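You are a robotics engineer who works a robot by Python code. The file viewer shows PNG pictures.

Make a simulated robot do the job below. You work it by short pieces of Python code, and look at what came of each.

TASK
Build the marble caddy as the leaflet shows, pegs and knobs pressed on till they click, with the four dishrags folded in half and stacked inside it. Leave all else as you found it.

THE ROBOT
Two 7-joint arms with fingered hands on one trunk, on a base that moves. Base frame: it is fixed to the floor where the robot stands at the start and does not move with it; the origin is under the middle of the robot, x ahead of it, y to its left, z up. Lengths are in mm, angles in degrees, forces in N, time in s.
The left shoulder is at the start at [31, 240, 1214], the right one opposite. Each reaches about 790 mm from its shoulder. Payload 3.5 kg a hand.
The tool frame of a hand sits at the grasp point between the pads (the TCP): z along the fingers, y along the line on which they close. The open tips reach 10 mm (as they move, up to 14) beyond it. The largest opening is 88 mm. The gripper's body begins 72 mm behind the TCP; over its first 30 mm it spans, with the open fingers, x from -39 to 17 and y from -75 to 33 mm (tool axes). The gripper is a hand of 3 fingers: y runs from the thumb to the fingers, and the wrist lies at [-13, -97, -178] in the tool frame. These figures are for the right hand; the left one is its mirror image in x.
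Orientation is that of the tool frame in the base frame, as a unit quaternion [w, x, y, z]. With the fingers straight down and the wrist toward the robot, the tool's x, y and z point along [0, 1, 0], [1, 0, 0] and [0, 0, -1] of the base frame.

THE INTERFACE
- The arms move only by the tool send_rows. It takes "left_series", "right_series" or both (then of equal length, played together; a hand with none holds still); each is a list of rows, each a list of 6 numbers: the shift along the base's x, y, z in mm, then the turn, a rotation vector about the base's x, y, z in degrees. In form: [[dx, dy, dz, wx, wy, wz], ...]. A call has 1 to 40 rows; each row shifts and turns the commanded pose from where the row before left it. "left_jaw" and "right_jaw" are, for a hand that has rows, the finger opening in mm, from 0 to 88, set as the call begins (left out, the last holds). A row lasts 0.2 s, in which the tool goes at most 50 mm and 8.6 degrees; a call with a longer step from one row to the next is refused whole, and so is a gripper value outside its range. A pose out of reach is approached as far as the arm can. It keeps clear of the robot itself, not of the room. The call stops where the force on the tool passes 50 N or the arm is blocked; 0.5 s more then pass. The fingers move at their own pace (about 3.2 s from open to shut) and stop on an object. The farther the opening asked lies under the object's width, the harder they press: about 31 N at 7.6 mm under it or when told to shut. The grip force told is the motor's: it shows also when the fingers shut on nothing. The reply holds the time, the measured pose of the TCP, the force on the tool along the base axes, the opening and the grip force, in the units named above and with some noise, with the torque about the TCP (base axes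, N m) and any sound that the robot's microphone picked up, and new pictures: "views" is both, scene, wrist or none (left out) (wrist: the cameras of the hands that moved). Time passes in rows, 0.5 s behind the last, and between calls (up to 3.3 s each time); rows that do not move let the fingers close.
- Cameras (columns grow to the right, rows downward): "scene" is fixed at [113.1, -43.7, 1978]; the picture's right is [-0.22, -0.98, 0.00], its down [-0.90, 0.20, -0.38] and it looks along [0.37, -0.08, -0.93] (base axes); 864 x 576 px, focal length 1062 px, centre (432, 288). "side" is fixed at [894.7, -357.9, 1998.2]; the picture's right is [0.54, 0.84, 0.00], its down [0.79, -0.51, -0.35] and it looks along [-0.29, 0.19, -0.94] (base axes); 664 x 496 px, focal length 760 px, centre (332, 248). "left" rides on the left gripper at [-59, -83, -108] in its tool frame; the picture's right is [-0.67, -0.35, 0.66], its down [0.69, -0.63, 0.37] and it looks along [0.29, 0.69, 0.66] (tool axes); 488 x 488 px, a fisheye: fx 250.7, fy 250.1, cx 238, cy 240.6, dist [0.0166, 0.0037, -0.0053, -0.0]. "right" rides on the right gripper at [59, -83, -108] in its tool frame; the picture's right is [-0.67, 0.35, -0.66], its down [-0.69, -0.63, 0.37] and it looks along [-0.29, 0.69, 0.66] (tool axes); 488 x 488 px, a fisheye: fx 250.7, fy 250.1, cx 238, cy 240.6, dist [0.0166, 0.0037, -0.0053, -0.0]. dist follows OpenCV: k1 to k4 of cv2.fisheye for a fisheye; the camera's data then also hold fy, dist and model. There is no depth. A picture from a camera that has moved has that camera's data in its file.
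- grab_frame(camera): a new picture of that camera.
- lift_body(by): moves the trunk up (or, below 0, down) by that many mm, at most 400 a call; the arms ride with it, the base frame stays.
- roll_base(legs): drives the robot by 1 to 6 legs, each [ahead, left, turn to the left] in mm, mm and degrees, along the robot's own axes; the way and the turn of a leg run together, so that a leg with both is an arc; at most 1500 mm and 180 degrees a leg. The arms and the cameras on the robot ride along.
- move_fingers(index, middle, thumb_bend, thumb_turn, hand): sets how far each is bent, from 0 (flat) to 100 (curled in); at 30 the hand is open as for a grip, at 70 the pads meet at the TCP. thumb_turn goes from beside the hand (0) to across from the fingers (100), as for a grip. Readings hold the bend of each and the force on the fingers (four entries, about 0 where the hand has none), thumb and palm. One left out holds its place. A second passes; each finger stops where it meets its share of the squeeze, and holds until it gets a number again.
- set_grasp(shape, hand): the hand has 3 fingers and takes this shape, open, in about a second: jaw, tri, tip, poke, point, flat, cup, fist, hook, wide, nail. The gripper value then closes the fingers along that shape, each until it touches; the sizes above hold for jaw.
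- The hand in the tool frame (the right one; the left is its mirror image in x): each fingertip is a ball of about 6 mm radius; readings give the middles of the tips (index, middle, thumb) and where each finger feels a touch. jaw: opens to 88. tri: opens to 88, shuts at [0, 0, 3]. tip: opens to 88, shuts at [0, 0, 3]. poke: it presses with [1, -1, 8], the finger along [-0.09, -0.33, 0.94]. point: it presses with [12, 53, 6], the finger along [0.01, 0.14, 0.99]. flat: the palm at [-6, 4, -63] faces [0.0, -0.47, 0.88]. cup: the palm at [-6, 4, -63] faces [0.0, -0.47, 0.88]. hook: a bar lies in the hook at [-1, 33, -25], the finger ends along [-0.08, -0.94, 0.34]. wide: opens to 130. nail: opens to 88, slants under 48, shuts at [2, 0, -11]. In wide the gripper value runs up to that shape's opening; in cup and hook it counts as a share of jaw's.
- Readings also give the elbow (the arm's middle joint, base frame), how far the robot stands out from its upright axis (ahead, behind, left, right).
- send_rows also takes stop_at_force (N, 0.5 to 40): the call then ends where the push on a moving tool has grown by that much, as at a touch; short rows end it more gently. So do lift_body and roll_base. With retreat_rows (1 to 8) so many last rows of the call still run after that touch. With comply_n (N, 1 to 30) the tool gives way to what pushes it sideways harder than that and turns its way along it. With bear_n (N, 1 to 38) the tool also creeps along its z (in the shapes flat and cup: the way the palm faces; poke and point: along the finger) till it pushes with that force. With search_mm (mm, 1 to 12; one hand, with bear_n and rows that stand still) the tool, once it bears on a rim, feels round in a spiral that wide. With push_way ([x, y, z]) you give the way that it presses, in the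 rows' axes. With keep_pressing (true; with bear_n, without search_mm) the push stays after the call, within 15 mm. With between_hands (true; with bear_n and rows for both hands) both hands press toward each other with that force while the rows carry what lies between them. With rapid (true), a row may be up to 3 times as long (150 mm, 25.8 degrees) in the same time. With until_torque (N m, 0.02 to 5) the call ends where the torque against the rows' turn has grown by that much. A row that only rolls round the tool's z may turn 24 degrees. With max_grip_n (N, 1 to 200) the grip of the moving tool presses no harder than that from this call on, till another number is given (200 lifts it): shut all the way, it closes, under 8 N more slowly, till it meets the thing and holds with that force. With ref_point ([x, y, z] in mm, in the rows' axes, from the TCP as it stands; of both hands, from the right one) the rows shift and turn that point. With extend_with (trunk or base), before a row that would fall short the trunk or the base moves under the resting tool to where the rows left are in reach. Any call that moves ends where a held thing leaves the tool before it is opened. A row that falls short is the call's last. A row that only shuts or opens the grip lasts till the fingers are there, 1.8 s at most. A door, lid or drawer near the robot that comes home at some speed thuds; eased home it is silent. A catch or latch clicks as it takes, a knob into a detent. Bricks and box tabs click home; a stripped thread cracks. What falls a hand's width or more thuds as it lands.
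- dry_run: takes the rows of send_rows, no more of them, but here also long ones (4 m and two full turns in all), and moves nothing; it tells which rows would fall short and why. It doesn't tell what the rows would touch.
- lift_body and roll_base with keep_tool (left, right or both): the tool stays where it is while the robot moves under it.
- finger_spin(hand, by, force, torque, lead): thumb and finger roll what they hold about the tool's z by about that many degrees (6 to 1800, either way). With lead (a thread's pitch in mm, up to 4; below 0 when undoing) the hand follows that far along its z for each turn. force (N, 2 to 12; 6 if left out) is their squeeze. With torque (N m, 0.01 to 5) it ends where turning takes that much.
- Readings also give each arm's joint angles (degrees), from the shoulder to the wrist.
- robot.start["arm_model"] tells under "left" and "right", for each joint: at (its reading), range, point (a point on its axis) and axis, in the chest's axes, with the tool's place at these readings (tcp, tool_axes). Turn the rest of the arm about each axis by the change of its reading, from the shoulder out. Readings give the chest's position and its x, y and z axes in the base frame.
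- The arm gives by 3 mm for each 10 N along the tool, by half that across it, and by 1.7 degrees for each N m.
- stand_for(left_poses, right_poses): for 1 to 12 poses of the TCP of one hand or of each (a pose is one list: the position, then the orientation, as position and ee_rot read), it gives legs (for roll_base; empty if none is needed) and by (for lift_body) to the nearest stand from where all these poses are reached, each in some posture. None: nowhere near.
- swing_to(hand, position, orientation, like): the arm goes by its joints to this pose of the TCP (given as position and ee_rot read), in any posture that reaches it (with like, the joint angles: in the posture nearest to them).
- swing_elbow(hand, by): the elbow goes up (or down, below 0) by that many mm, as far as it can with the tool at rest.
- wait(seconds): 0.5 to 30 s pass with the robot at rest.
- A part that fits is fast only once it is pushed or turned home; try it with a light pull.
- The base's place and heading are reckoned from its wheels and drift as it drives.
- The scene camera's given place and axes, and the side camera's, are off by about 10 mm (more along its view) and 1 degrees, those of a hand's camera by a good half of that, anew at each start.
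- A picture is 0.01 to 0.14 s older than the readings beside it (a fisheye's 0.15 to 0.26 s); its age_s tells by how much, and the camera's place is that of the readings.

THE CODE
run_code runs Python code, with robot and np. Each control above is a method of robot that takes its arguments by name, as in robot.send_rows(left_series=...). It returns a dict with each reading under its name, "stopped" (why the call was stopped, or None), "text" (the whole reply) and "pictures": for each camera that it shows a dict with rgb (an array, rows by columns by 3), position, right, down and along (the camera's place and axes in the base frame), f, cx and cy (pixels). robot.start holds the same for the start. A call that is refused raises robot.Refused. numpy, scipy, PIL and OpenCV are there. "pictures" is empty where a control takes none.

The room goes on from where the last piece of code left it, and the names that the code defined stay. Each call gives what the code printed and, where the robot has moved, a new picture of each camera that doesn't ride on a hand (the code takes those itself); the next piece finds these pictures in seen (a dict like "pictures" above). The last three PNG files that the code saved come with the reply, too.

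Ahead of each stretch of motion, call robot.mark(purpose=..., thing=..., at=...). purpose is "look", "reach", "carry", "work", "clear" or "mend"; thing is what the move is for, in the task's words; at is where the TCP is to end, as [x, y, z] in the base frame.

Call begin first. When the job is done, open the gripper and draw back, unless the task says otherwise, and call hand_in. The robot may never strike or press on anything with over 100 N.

Request:
begin()

```text
The code runs in /workdir/runs/start0.
time: 0.0
left_position: [353.5, 198.8, 905.2]
left_ee_rot: [0.001, 0.706, 0.708, 0.0]
left_contact_force: [0.0, 0.0, 0.0]
left_moment: [0.0, 0.0, 0.0]
left_finger_gap: 87.7
left_gripper_force: 0.1
left_shape: jaw
left_bend: [30.0, 30.0, 30.0, 97.0]
left_finger forces: [0.0, 0.0, 0.0, 0.0, 0.1, 0.1]
left_fingertips: [[-5.0, 49.3, 2.5], [9.2, 49.7, 3.1], [-0.2, -49.9, 0.5]]
left_joint angles: [-1.9, 1.8, -8.4, 139.0, 35.9, -118.3, 46.6]
left_elbow: [28.0, 246.0, 911.0]
right_position: [446.3, -137.3, 939.1]
right_ee_rot: [0.0, 0.707, 0.707, -0.001]
right_contact_force: [0.0, 0.0, 0.0]
right_moment: [0.0, 0.0, 0.0]
right_finger_gap: 87.7
right_gripper_force: 0.1
right_shape: jaw
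right_bend: [30.0, 30.0, 30.0, 97.0]
right_finger forces: [0.0, 0.0, 0.1, 0.0, 0.0, 0.0]
right_fingertips: [[4.7, 48.9, 2.2], [-9.0, 50.6, 2.5], [0.3, -49.7, 1.2]]
right_joint angles: [19.0, -7.7, -7.5, 121.7, 30.0, -123.9, 49.7]
right_elbow: [134.0, -189.0, 932.0]
trunk travel left (down, up): [-291.0, 164.0]
robot x, y, heading: [0.4, -0.7, 0.1]
stands out: [510.0, 230.0, 300.0, 300.0]
chest position: [-6.5, 0.3, 1215.4]
chest axes: [[0.9973, 0.0, -0.0737], [0.0, 1.0, -0.0003], [0.0737, 0.0003, 0.9973]]
at 0 s; pictures: scene, side
```

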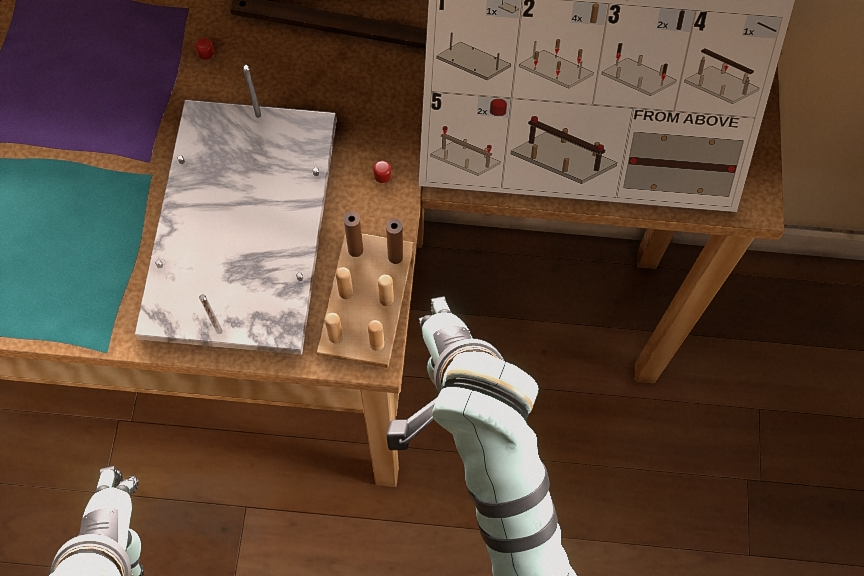

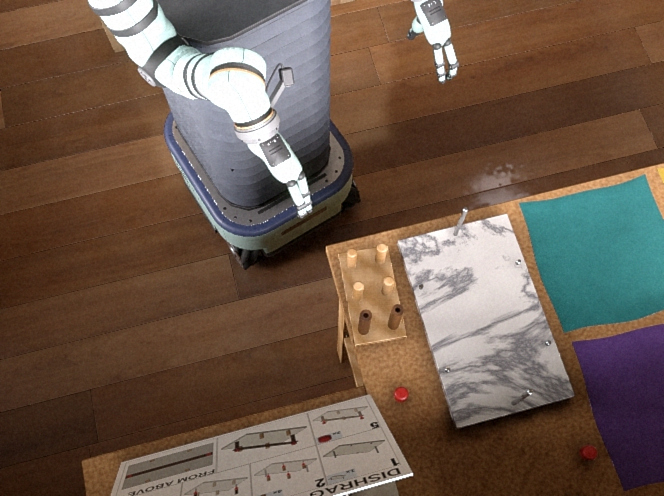

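```python
from PIL import Image
import cv2, json
print(robot.start.keys())
print(robot.start['text'])
P=robot.start['pictures']
for k,v in P.items():
    print(k,{a:b for a,b in v.items() if a!='rgb'})
print(robot.start['arm_model'])
def save(img,name,box=None,s=1):
    im=Image.fromarray(img)
    if box: im=im.crop(box)
    if s!=1: im=im.resize((int(im.width*s),int(im.height*s)),Image.LANCZOS)
    im.save(name)
save(P['scene']['rgb'],'leaf.png',(410,0,800,220),4)
l=robot.grab_frame(camera='left'); r=robot.grab_frame(camera='right')
print(l.keys(), l['text'])
save(l['pictures']['left']['rgb'],'l.png',s=2); save(r['pictures']['right']['rgb'],'r.png',s=2)
```

```text
dict_keys(['stopped', 'text', 'time', 'left_position', 'left_ee_rot', 'left_contact_force', 'left_moment', 'left_finger_gap', 'left_gripper_force', 'left_shape', 'left_bend', 'left_finger forces', 'left_fingertips', 'left_joint angles', 'left_elbow', 'right_position', 'right_ee_rot', 'right_contact_force', 'right_moment', 'right_finger_gap', 'right_gripper_force', 'right_shape', 'right_bend', 'right_finger forces', 'right_fingertips', 'right_joint angles', 'right_elbow', 'trunk travel left (down, up)', 'robot x, y, heading', 'stands out', 'chest position', 'chest axes', 'pictures', 'arm_model'])
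time: 0.0
left_position: [353.5, 198.8, 905.2]
left_ee_rot: [0.001, 0.706, 0.708, 0.0]
left_contact_force: [0.0, 0.0, 0.0]
left_moment: [0.0, 0.0, 0.0]
left_finger_gap: 87.7
left_gripper_force: 0.1
left_shape: jaw
left_bend: [30.0, 30.0, 30.0, 97.0]
left_finger forces: [0.0, 0.0, 0.0, 0.0, 0.1, 0.1]
left_fingertips: [[-5.0, 49.3, 2.5], [9.2, 49.7, 3.1], [-0.2, -49.9, 0.5]]
left_joint angles: [-1.9, 1.8, -8.4, 139.0, 35.9, -118.3, 46.6]
left_elbow: [28.0, 246.0, 911.0]
right_position: [446.3, -137.3, 939.1]
right_ee_rot: [0.0, 0.707, 0.707, -0.001]
right_contact_force: [0.0, 0.0, 0.0]
right_moment: [0.0, 0.0, 0.0]
right_finger_gap: 87.7
right_gripper_force: 0.1
right_shape: jaw
right_bend: [30.0, 30.0, 30.0, 97.0]
right_finger forces: [0.0, 0.0, 0.1, 0.0, 0.0, 0.0]
right_fingertips: [[4.7, 48.9, 2.2], [-9.0, 50.6, 2.5], [0.3, -49.7, 1.2]]
right_joint angles: [19.0, -7.7, -7.5, 121.7, 30.0, -123.9, 49.7]
right_elbow: [134.0, -189.0, 932.0]
trunk travel left (down, up): [-291.0, 164.0]
robot x, y, heading: [0.4, -0.7, 0.1]
stands out: [510.0, 230.0, 300.0, 300.0]
chest position: [-6.5, 0.3, 1215.4]
chest axes: [[0.9973, 0.0, -0.0737], [0.0, 1.0, -0.0003], [0.0737, 0.0003, 0.9973]]
scene {'position': array([ 113.1,  -43.7, 1978. ]), 'right': array([-0.2186, -0.9758,  0.    ]), 'down': array([-0.904 ,  0.2025, -0.3765]), 'along': array([ 0.3674, -0.0823, -0.9264]), 'f': 1062.2, 'cx': 432.0, 'cy': 288.0, 'age_s': 0.018}
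right {'position': array([ 364.2,  -79.1, 1046.8]), 'right': array([ 0.348 , -0.6695,  0.6562]), 'down': array([-0.63  , -0.6853, -0.3651]), 'along': array([ 0.6942, -0.2864, -0.6604]), 'f': 250.7, 'cx': 238.0, 'cy': 240.6, 'fy': 250.1, 'dist': array([ 0.0166,  0.0037, -0.0053, -0.    ]), 'model': 'fisheye', 'age_s': 0.191}
left {'position': array([ 270.6,  140. , 1013.5]), 'right': array([-0.3465, -0.6708, -0.6557]), 'down': array([-0.6294,  0.6846, -0.3678]), 'along': array([ 0.6956,  0.2853, -0.6594]), 'f': 250.7, 'cx': 238.0, 'cy': 240.6, 'fy': 250.1, 'dist': array([ 0.0166,  0.0037, -0.0053, -0.    ]), 'model': 'fisheye', 'age_s': 0.195}
side {'position': array([ 894.7, -357.9, 1998.2]), 'right': array([0.5384, 0.8427, 0.    ]), 'down': array([ 0.7905, -0.5051, -0.3463]), 'along': array([-0.2918,  0.1864, -0.9381]), 'f': 759.8, 'cx': 332.0, 'cy': 248.0, 'age_s': 0.045}
{'left': {'at': [-1.87, 1.84, -8.38, 139.01, 35.9, -118.27, 46.58], 'range': [[-66.0, 170.0], [-23.0, 147.0], [-147.0, 147.0], [2.0, 144.0], [-164.0, 164.0], [-164.0, 164.0], [-172.0, 172.0]], 'point': [[38.2, 172.7, 1.1], [37.6, 240.1, 1.2], [34.9, 243.0, -89.1], [57.1, 245.8, -300.6], [139.6, 233.1, -253.4], [270.3, 211.0, -111.2], [306.7, 211.0, -152.4]], 'axis': [[0.0004, -0.9553, -0.2958], [0.9995, 0.0097, -0.0297], [0.03, -0.0322, 0.999], [-0.1371, -0.9902, -0.0278], [-0.6722, 0.1136, -0.7316], [-0.8018, -0.5963, -0.0396], [-0.6608, -0.0001, 0.7505]], 'slides': [False, False, False, False, False, False, False], 'tcp': [380.5, 198.3, -281.1], 'tool_axes': [[-0.0013, 1.0, -0.001], [0.9971, 0.0014, 0.0761], [0.0761, -0.0009, -0.9971]]}, 'right': {'at': [18.98, -7.66, -7.46, 121.73, 30.04, -123.87, 49.66], 'range': [[-66.0, 170.0], [-23.0, 147.0], [-147.0, 147.0], [2.0, 144.0], [-164.0, 164.0], [-164.0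, 164.0], [-172.0, 172.0]], 'point': [[38.3, -173.4, 1.0], [44.7, -240.4, 2.1], [71.5, -227.0, -83.2], [160.6, -189.4, -272.7], [239.1, -172.1, -220.3], [360.8, -150.4, -70.3], [397.0, -150.4, -111.7]], 'axis': [[-0.0004, -0.9554, 0.2953], [-0.9452, -0.0961, -0.3121], [0.2964, 0.1482, -0.9435], [0.2584, -0.9635, -0.0701], [0.6261, 0.1118, 0.7717], [0.8258, -0.5608, 0.0593], [0.6591, -0.0009, -0.7521]], 'slides': [False, False, False, False, False, False, False], 'tcp': [470.5, -137.9, -240.6], 'tool_axes': [[0.0004, 1.0, -0.0008], [0.9973, -0.0004, 0.0738], [0.0738, -0.0008, -0.9973]]}}
dict_keys(['stopped', 'text', 'taken', 'pictures']) taken
at 0 s; pictures: leaf.png, l.png, r.png
```

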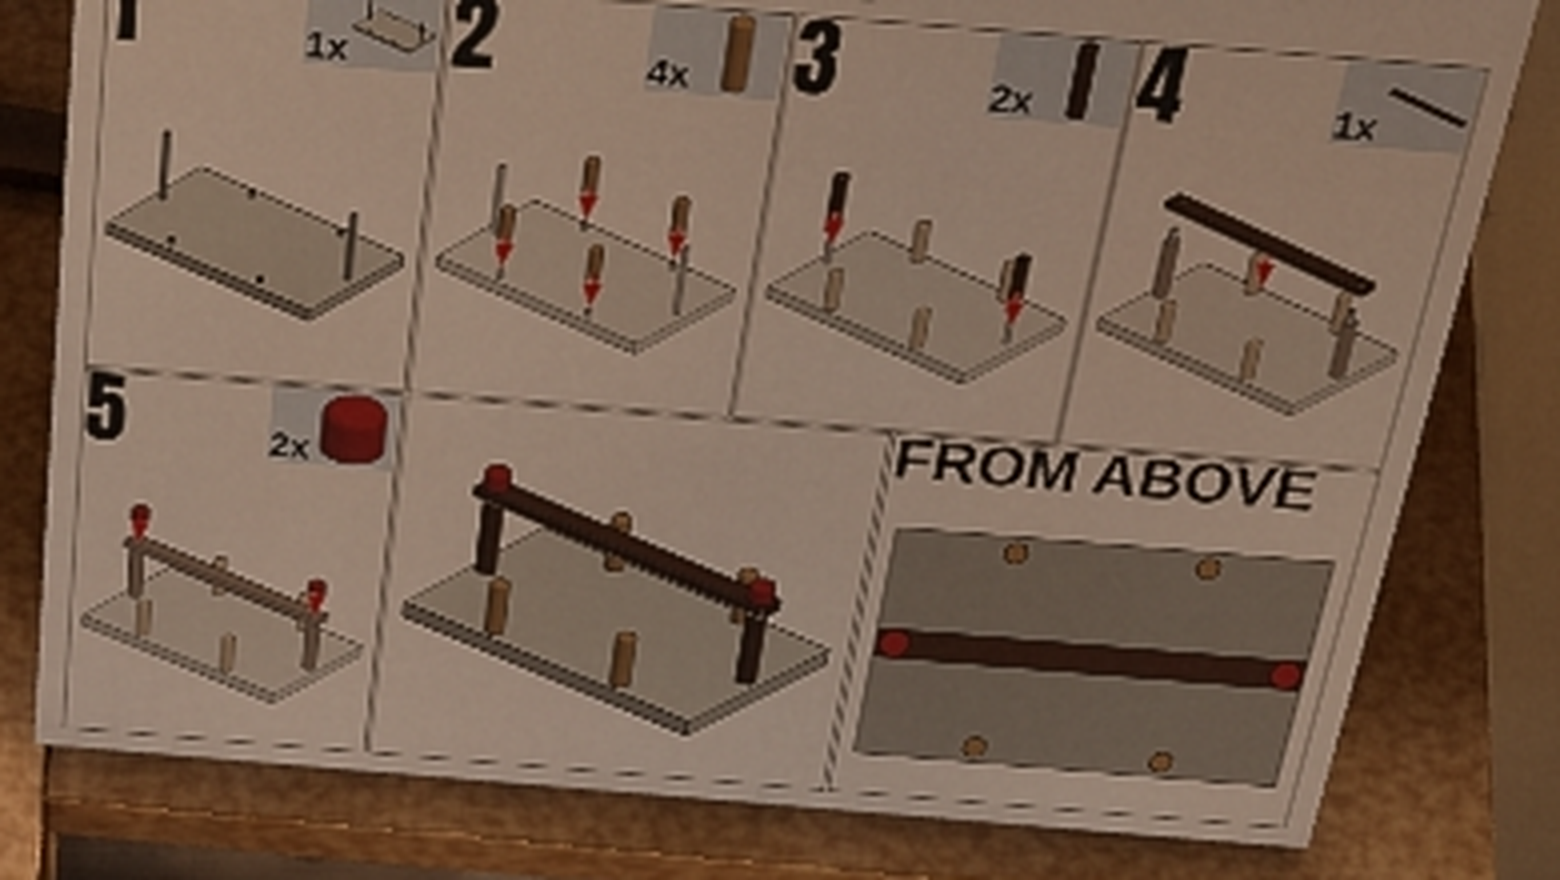

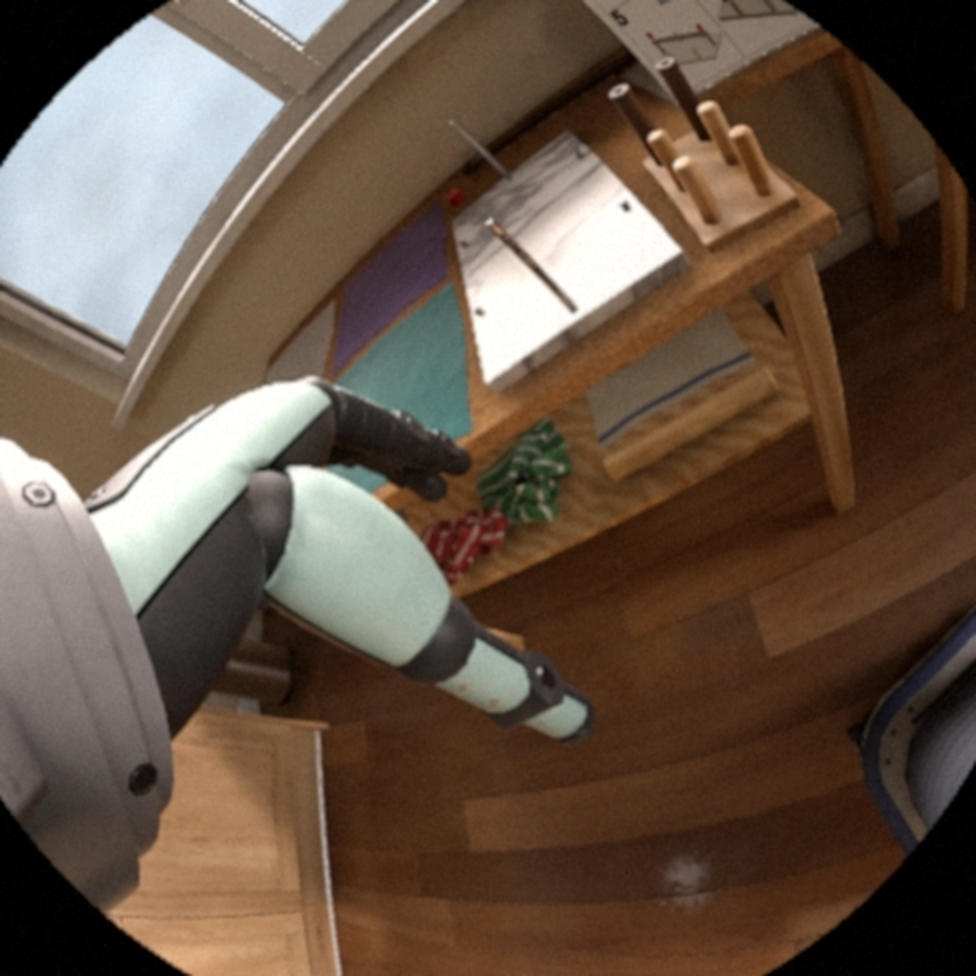

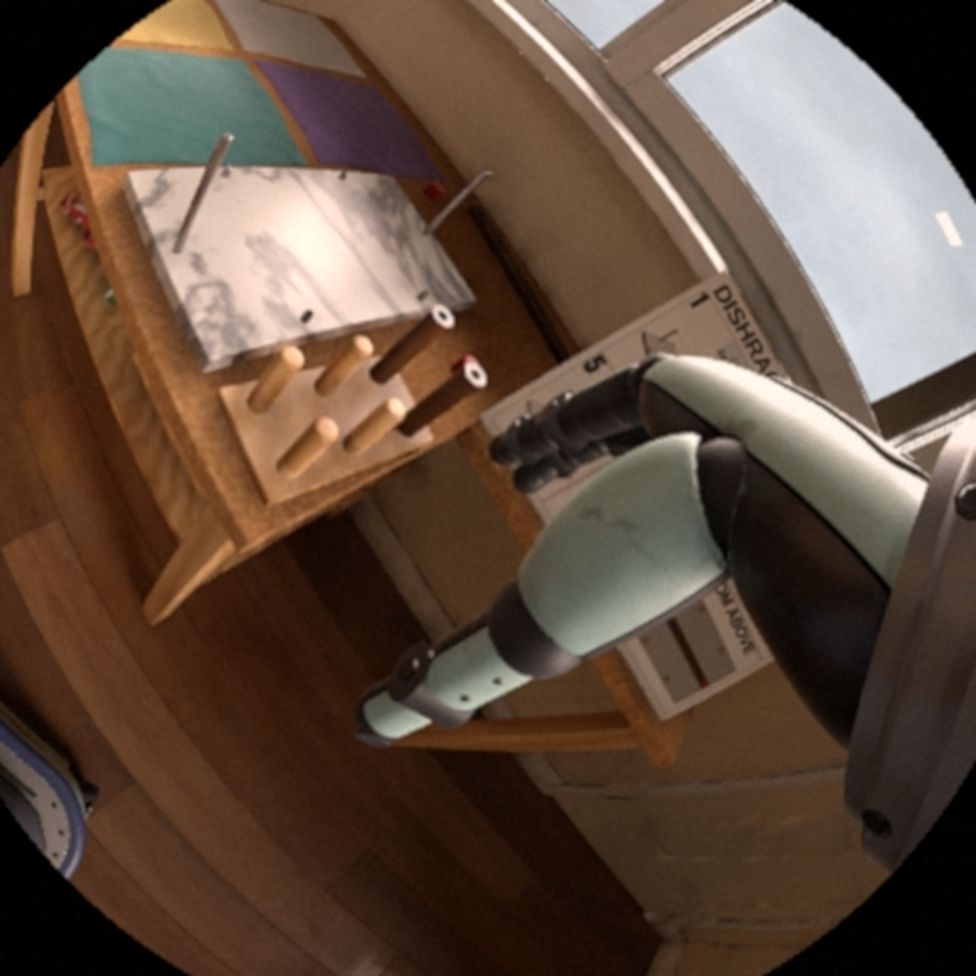

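```python
def avg(cam,n=8):
    L=[robot.grab_frame(camera=cam)['pictures'][cam] for i in range(n)]
    p=dict(L[-1]); p['rgb']=np.mean([x['rgb'].astype(float) for x in L],0).round().astype(np.uint8)
    return p
S0=avg('scene'); D0=avg('side'); L0=avg('left'); R0=avg('right')
from PIL import ImageDraw
def zoom(p,name,box,s=4,grid=20,pts=None,gam=1.0):
    img=p['rgb'] if isinstance(p,dict) else p
    if gam!=1: img=(255*(img/255.)**gam).astype(np.uint8)
    im=Image.fromarray(img).crop(box)
    im=im.resize((int(im.width*s),int(im.height*s)),Image.BICUBIC)
    d=ImageDraw.Draw(im)
    # pixel index coordinate u maps to (u-box0+0.5)*s
    if grid:
        for u in range((box[0]//grid+1)*grid,box[2],grid):
            x=(u-box[0]+.5)*s; d.line([x,0,x,8],fill=(255,255,0)); d.text((x+2,8),str(u),fill=(255,255,0))
            for v in range((box[1]//grid+1)*grid,box[3],grid):
                y=(v-box[1]+.5)*s; d.ellipse([x-1,y-1,x+1,y+1],fill=(0,255,255))
        for v in range((box[1]//grid+1)*grid,box[3],grid):
            y=(v-box[1]+.5)*s; d.line([0,y,8,y],fill=(255,255,0)); d.text((10,y-5),str(v),fill=(255,255,0))
    if pts is not None:
        for q in pts:
            x=(q[0]-box[0]+.5)*s; y=(q[1]-box[1]+.5)*s
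            d.line([x-4,y,x+4,y],fill=(0,255,0)); d.line([x,y-4,x,y+4],fill=(0,255,0))
    im.save(name)
zoom(S0,'a.png',(120,180,440,400),5,gam=.8)
zoom(S0,'b.png',(140,0,460,220),5,gam=.7)
zoom(D0,'c.png',(320,180,640,480),4.5,gam=.8)
```

```text
at 0 s; pictures: a.png, b.png, c.png
```

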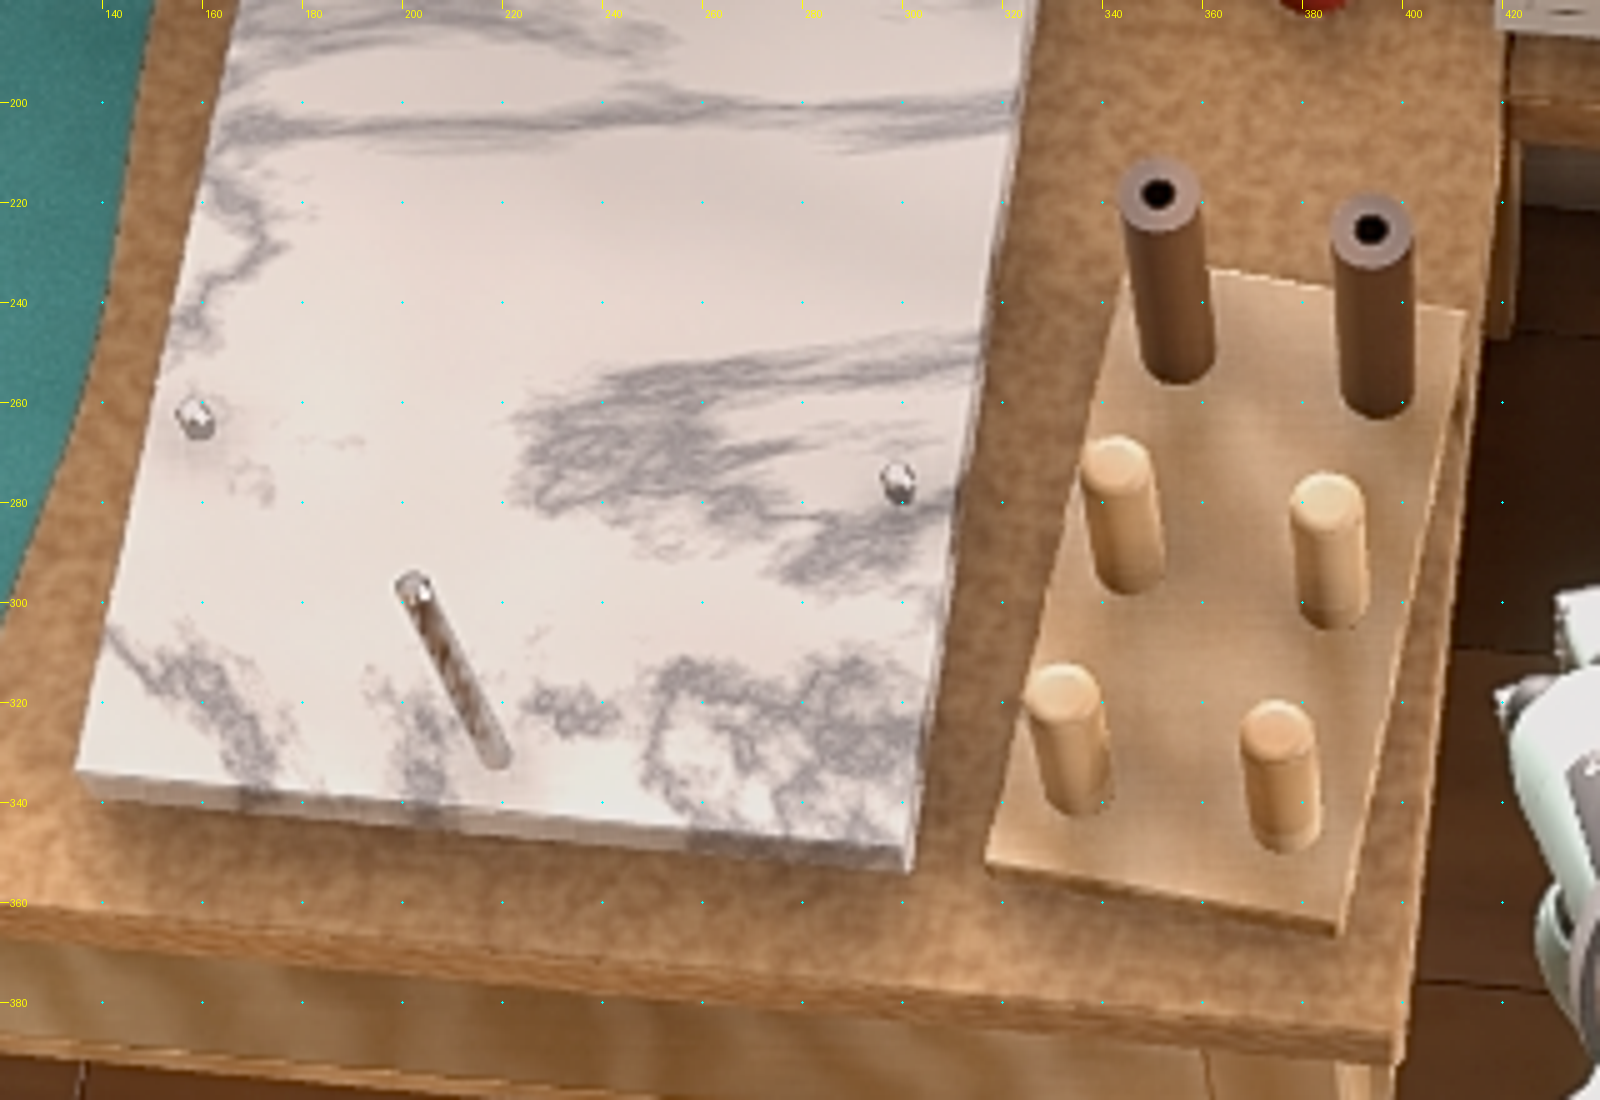

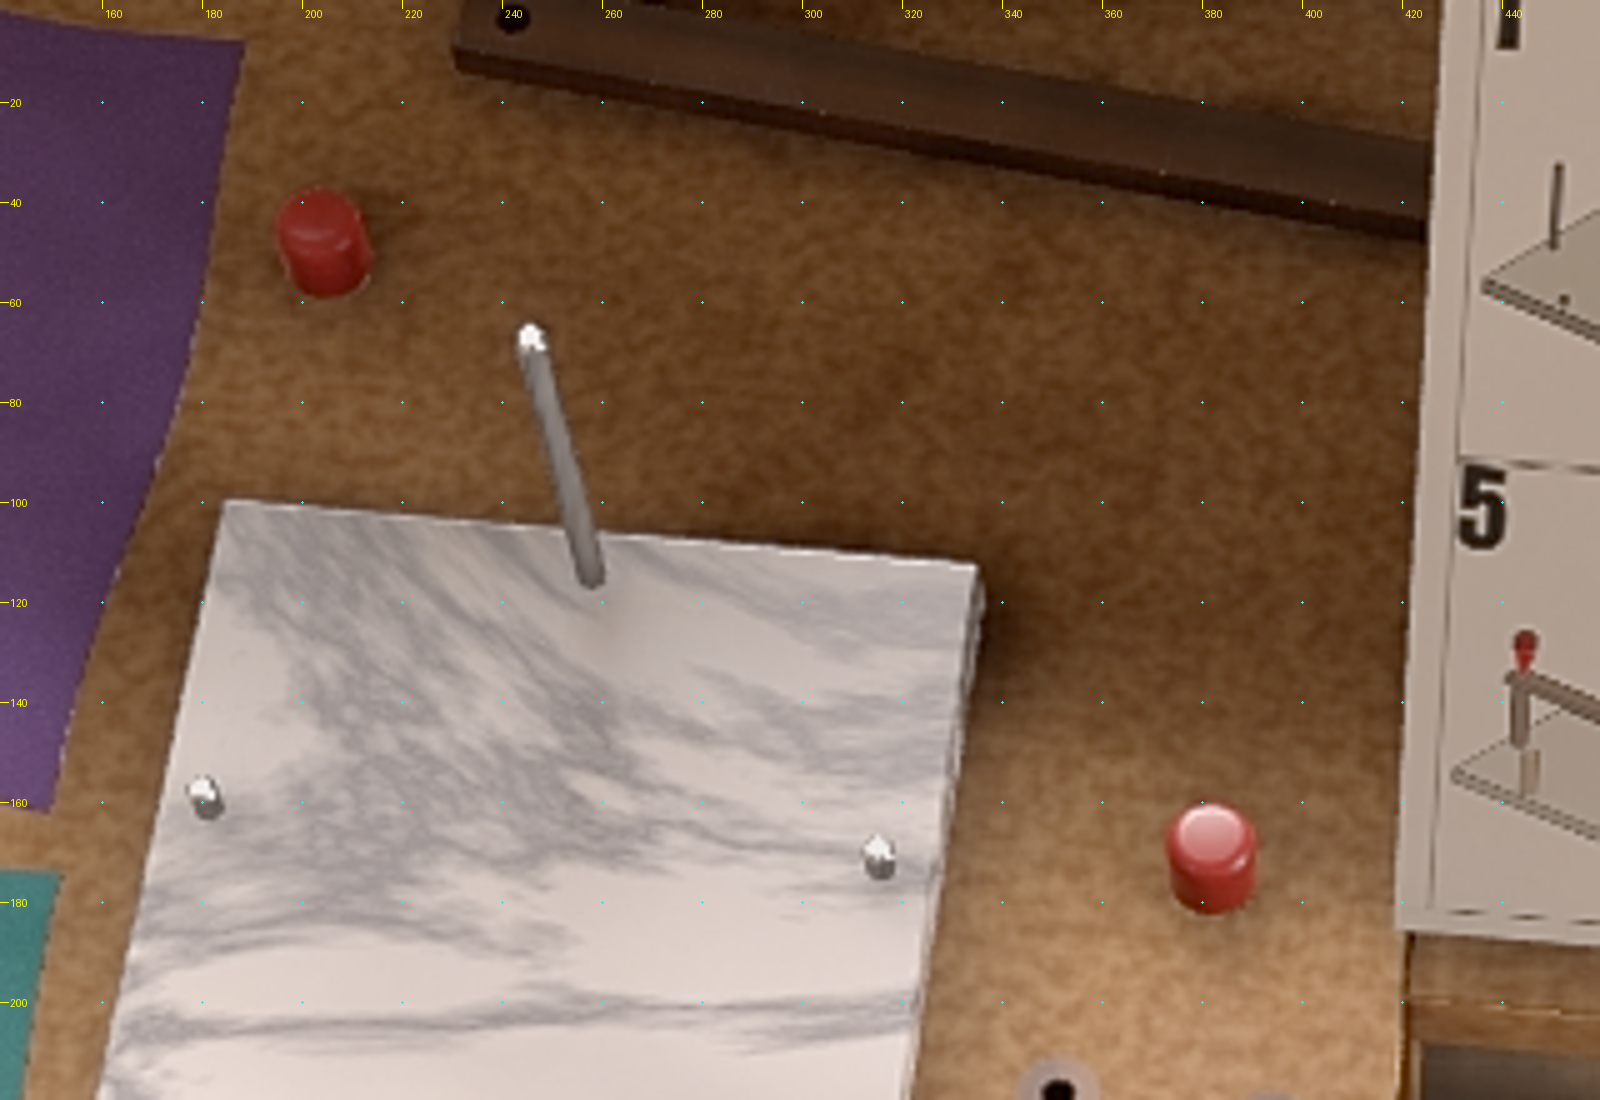

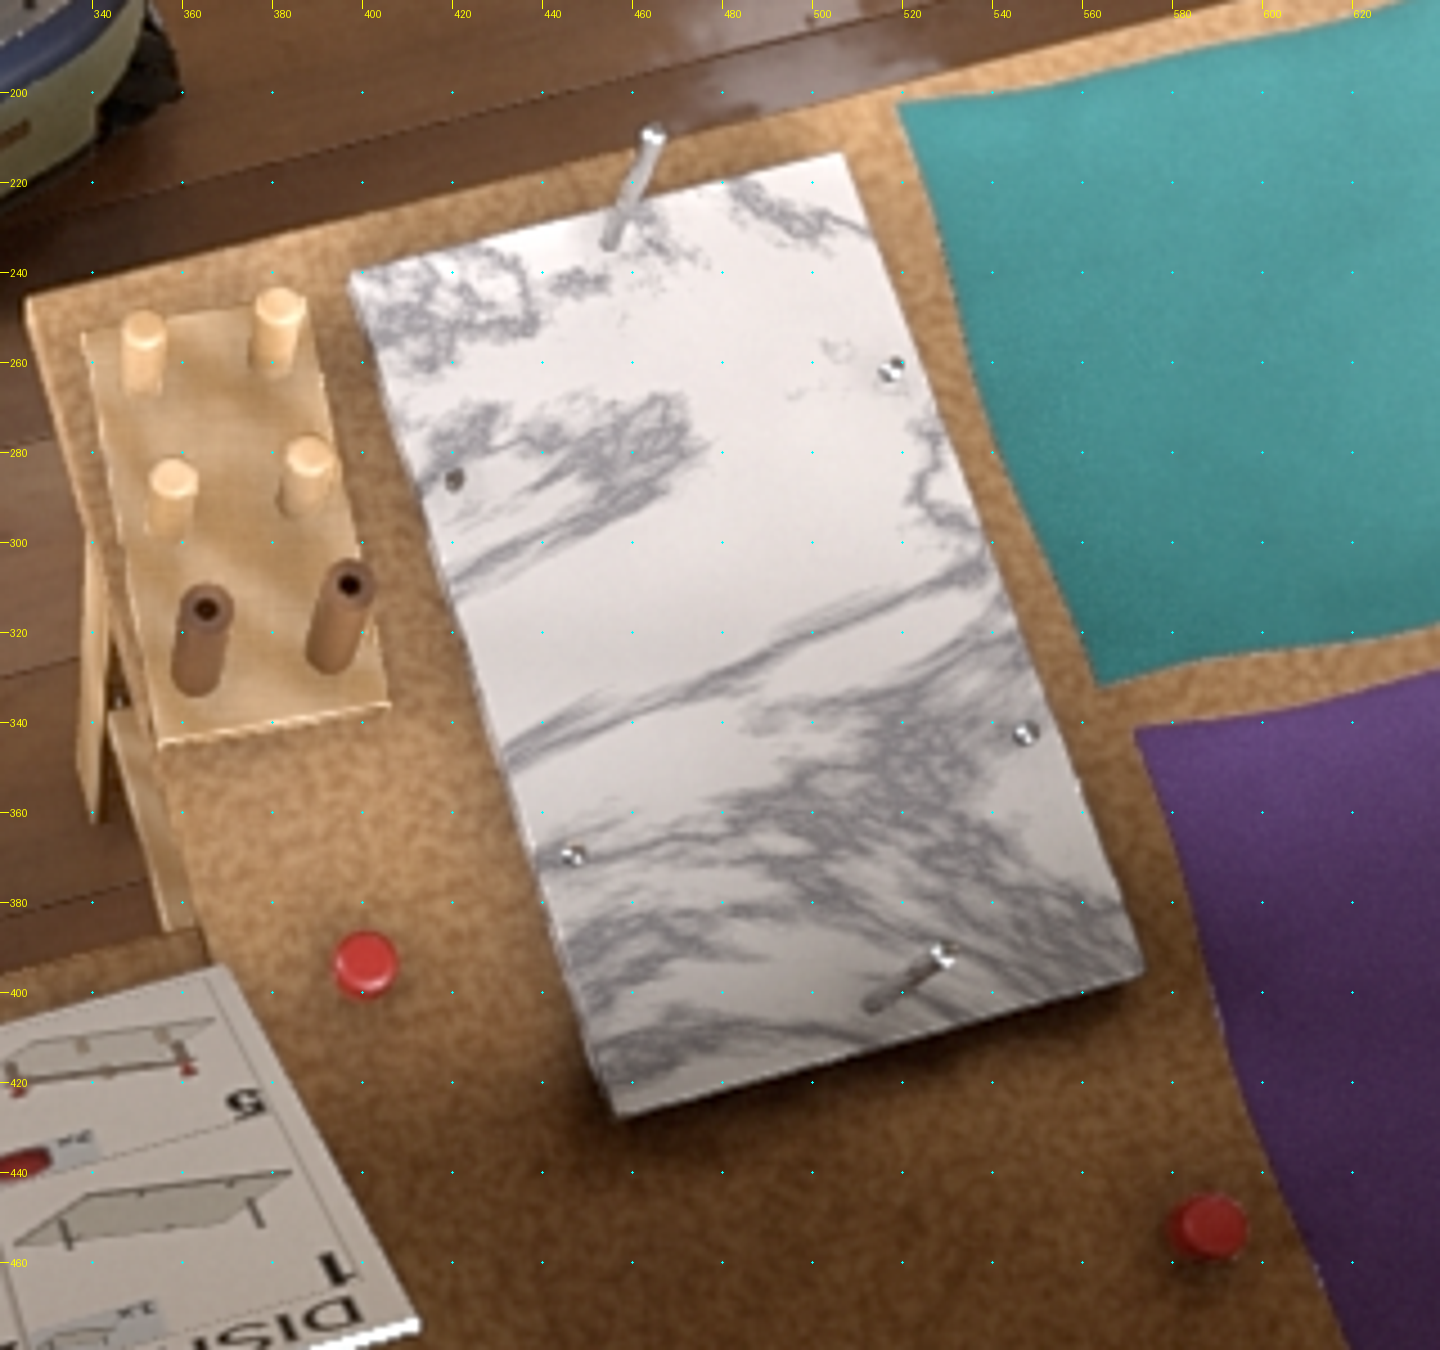

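```python
zoom(L0,'a.png',(200,0,440,220),6,gam=.8)
zoom(R0,'b.png',(40,40,300,290),5.5,gam=.8)
zoom(R0,'c.png',(20,0,300,130),5.5,gam=.8)
```

```text
at 0 s; pictures: a.png, b.png, c.png
```

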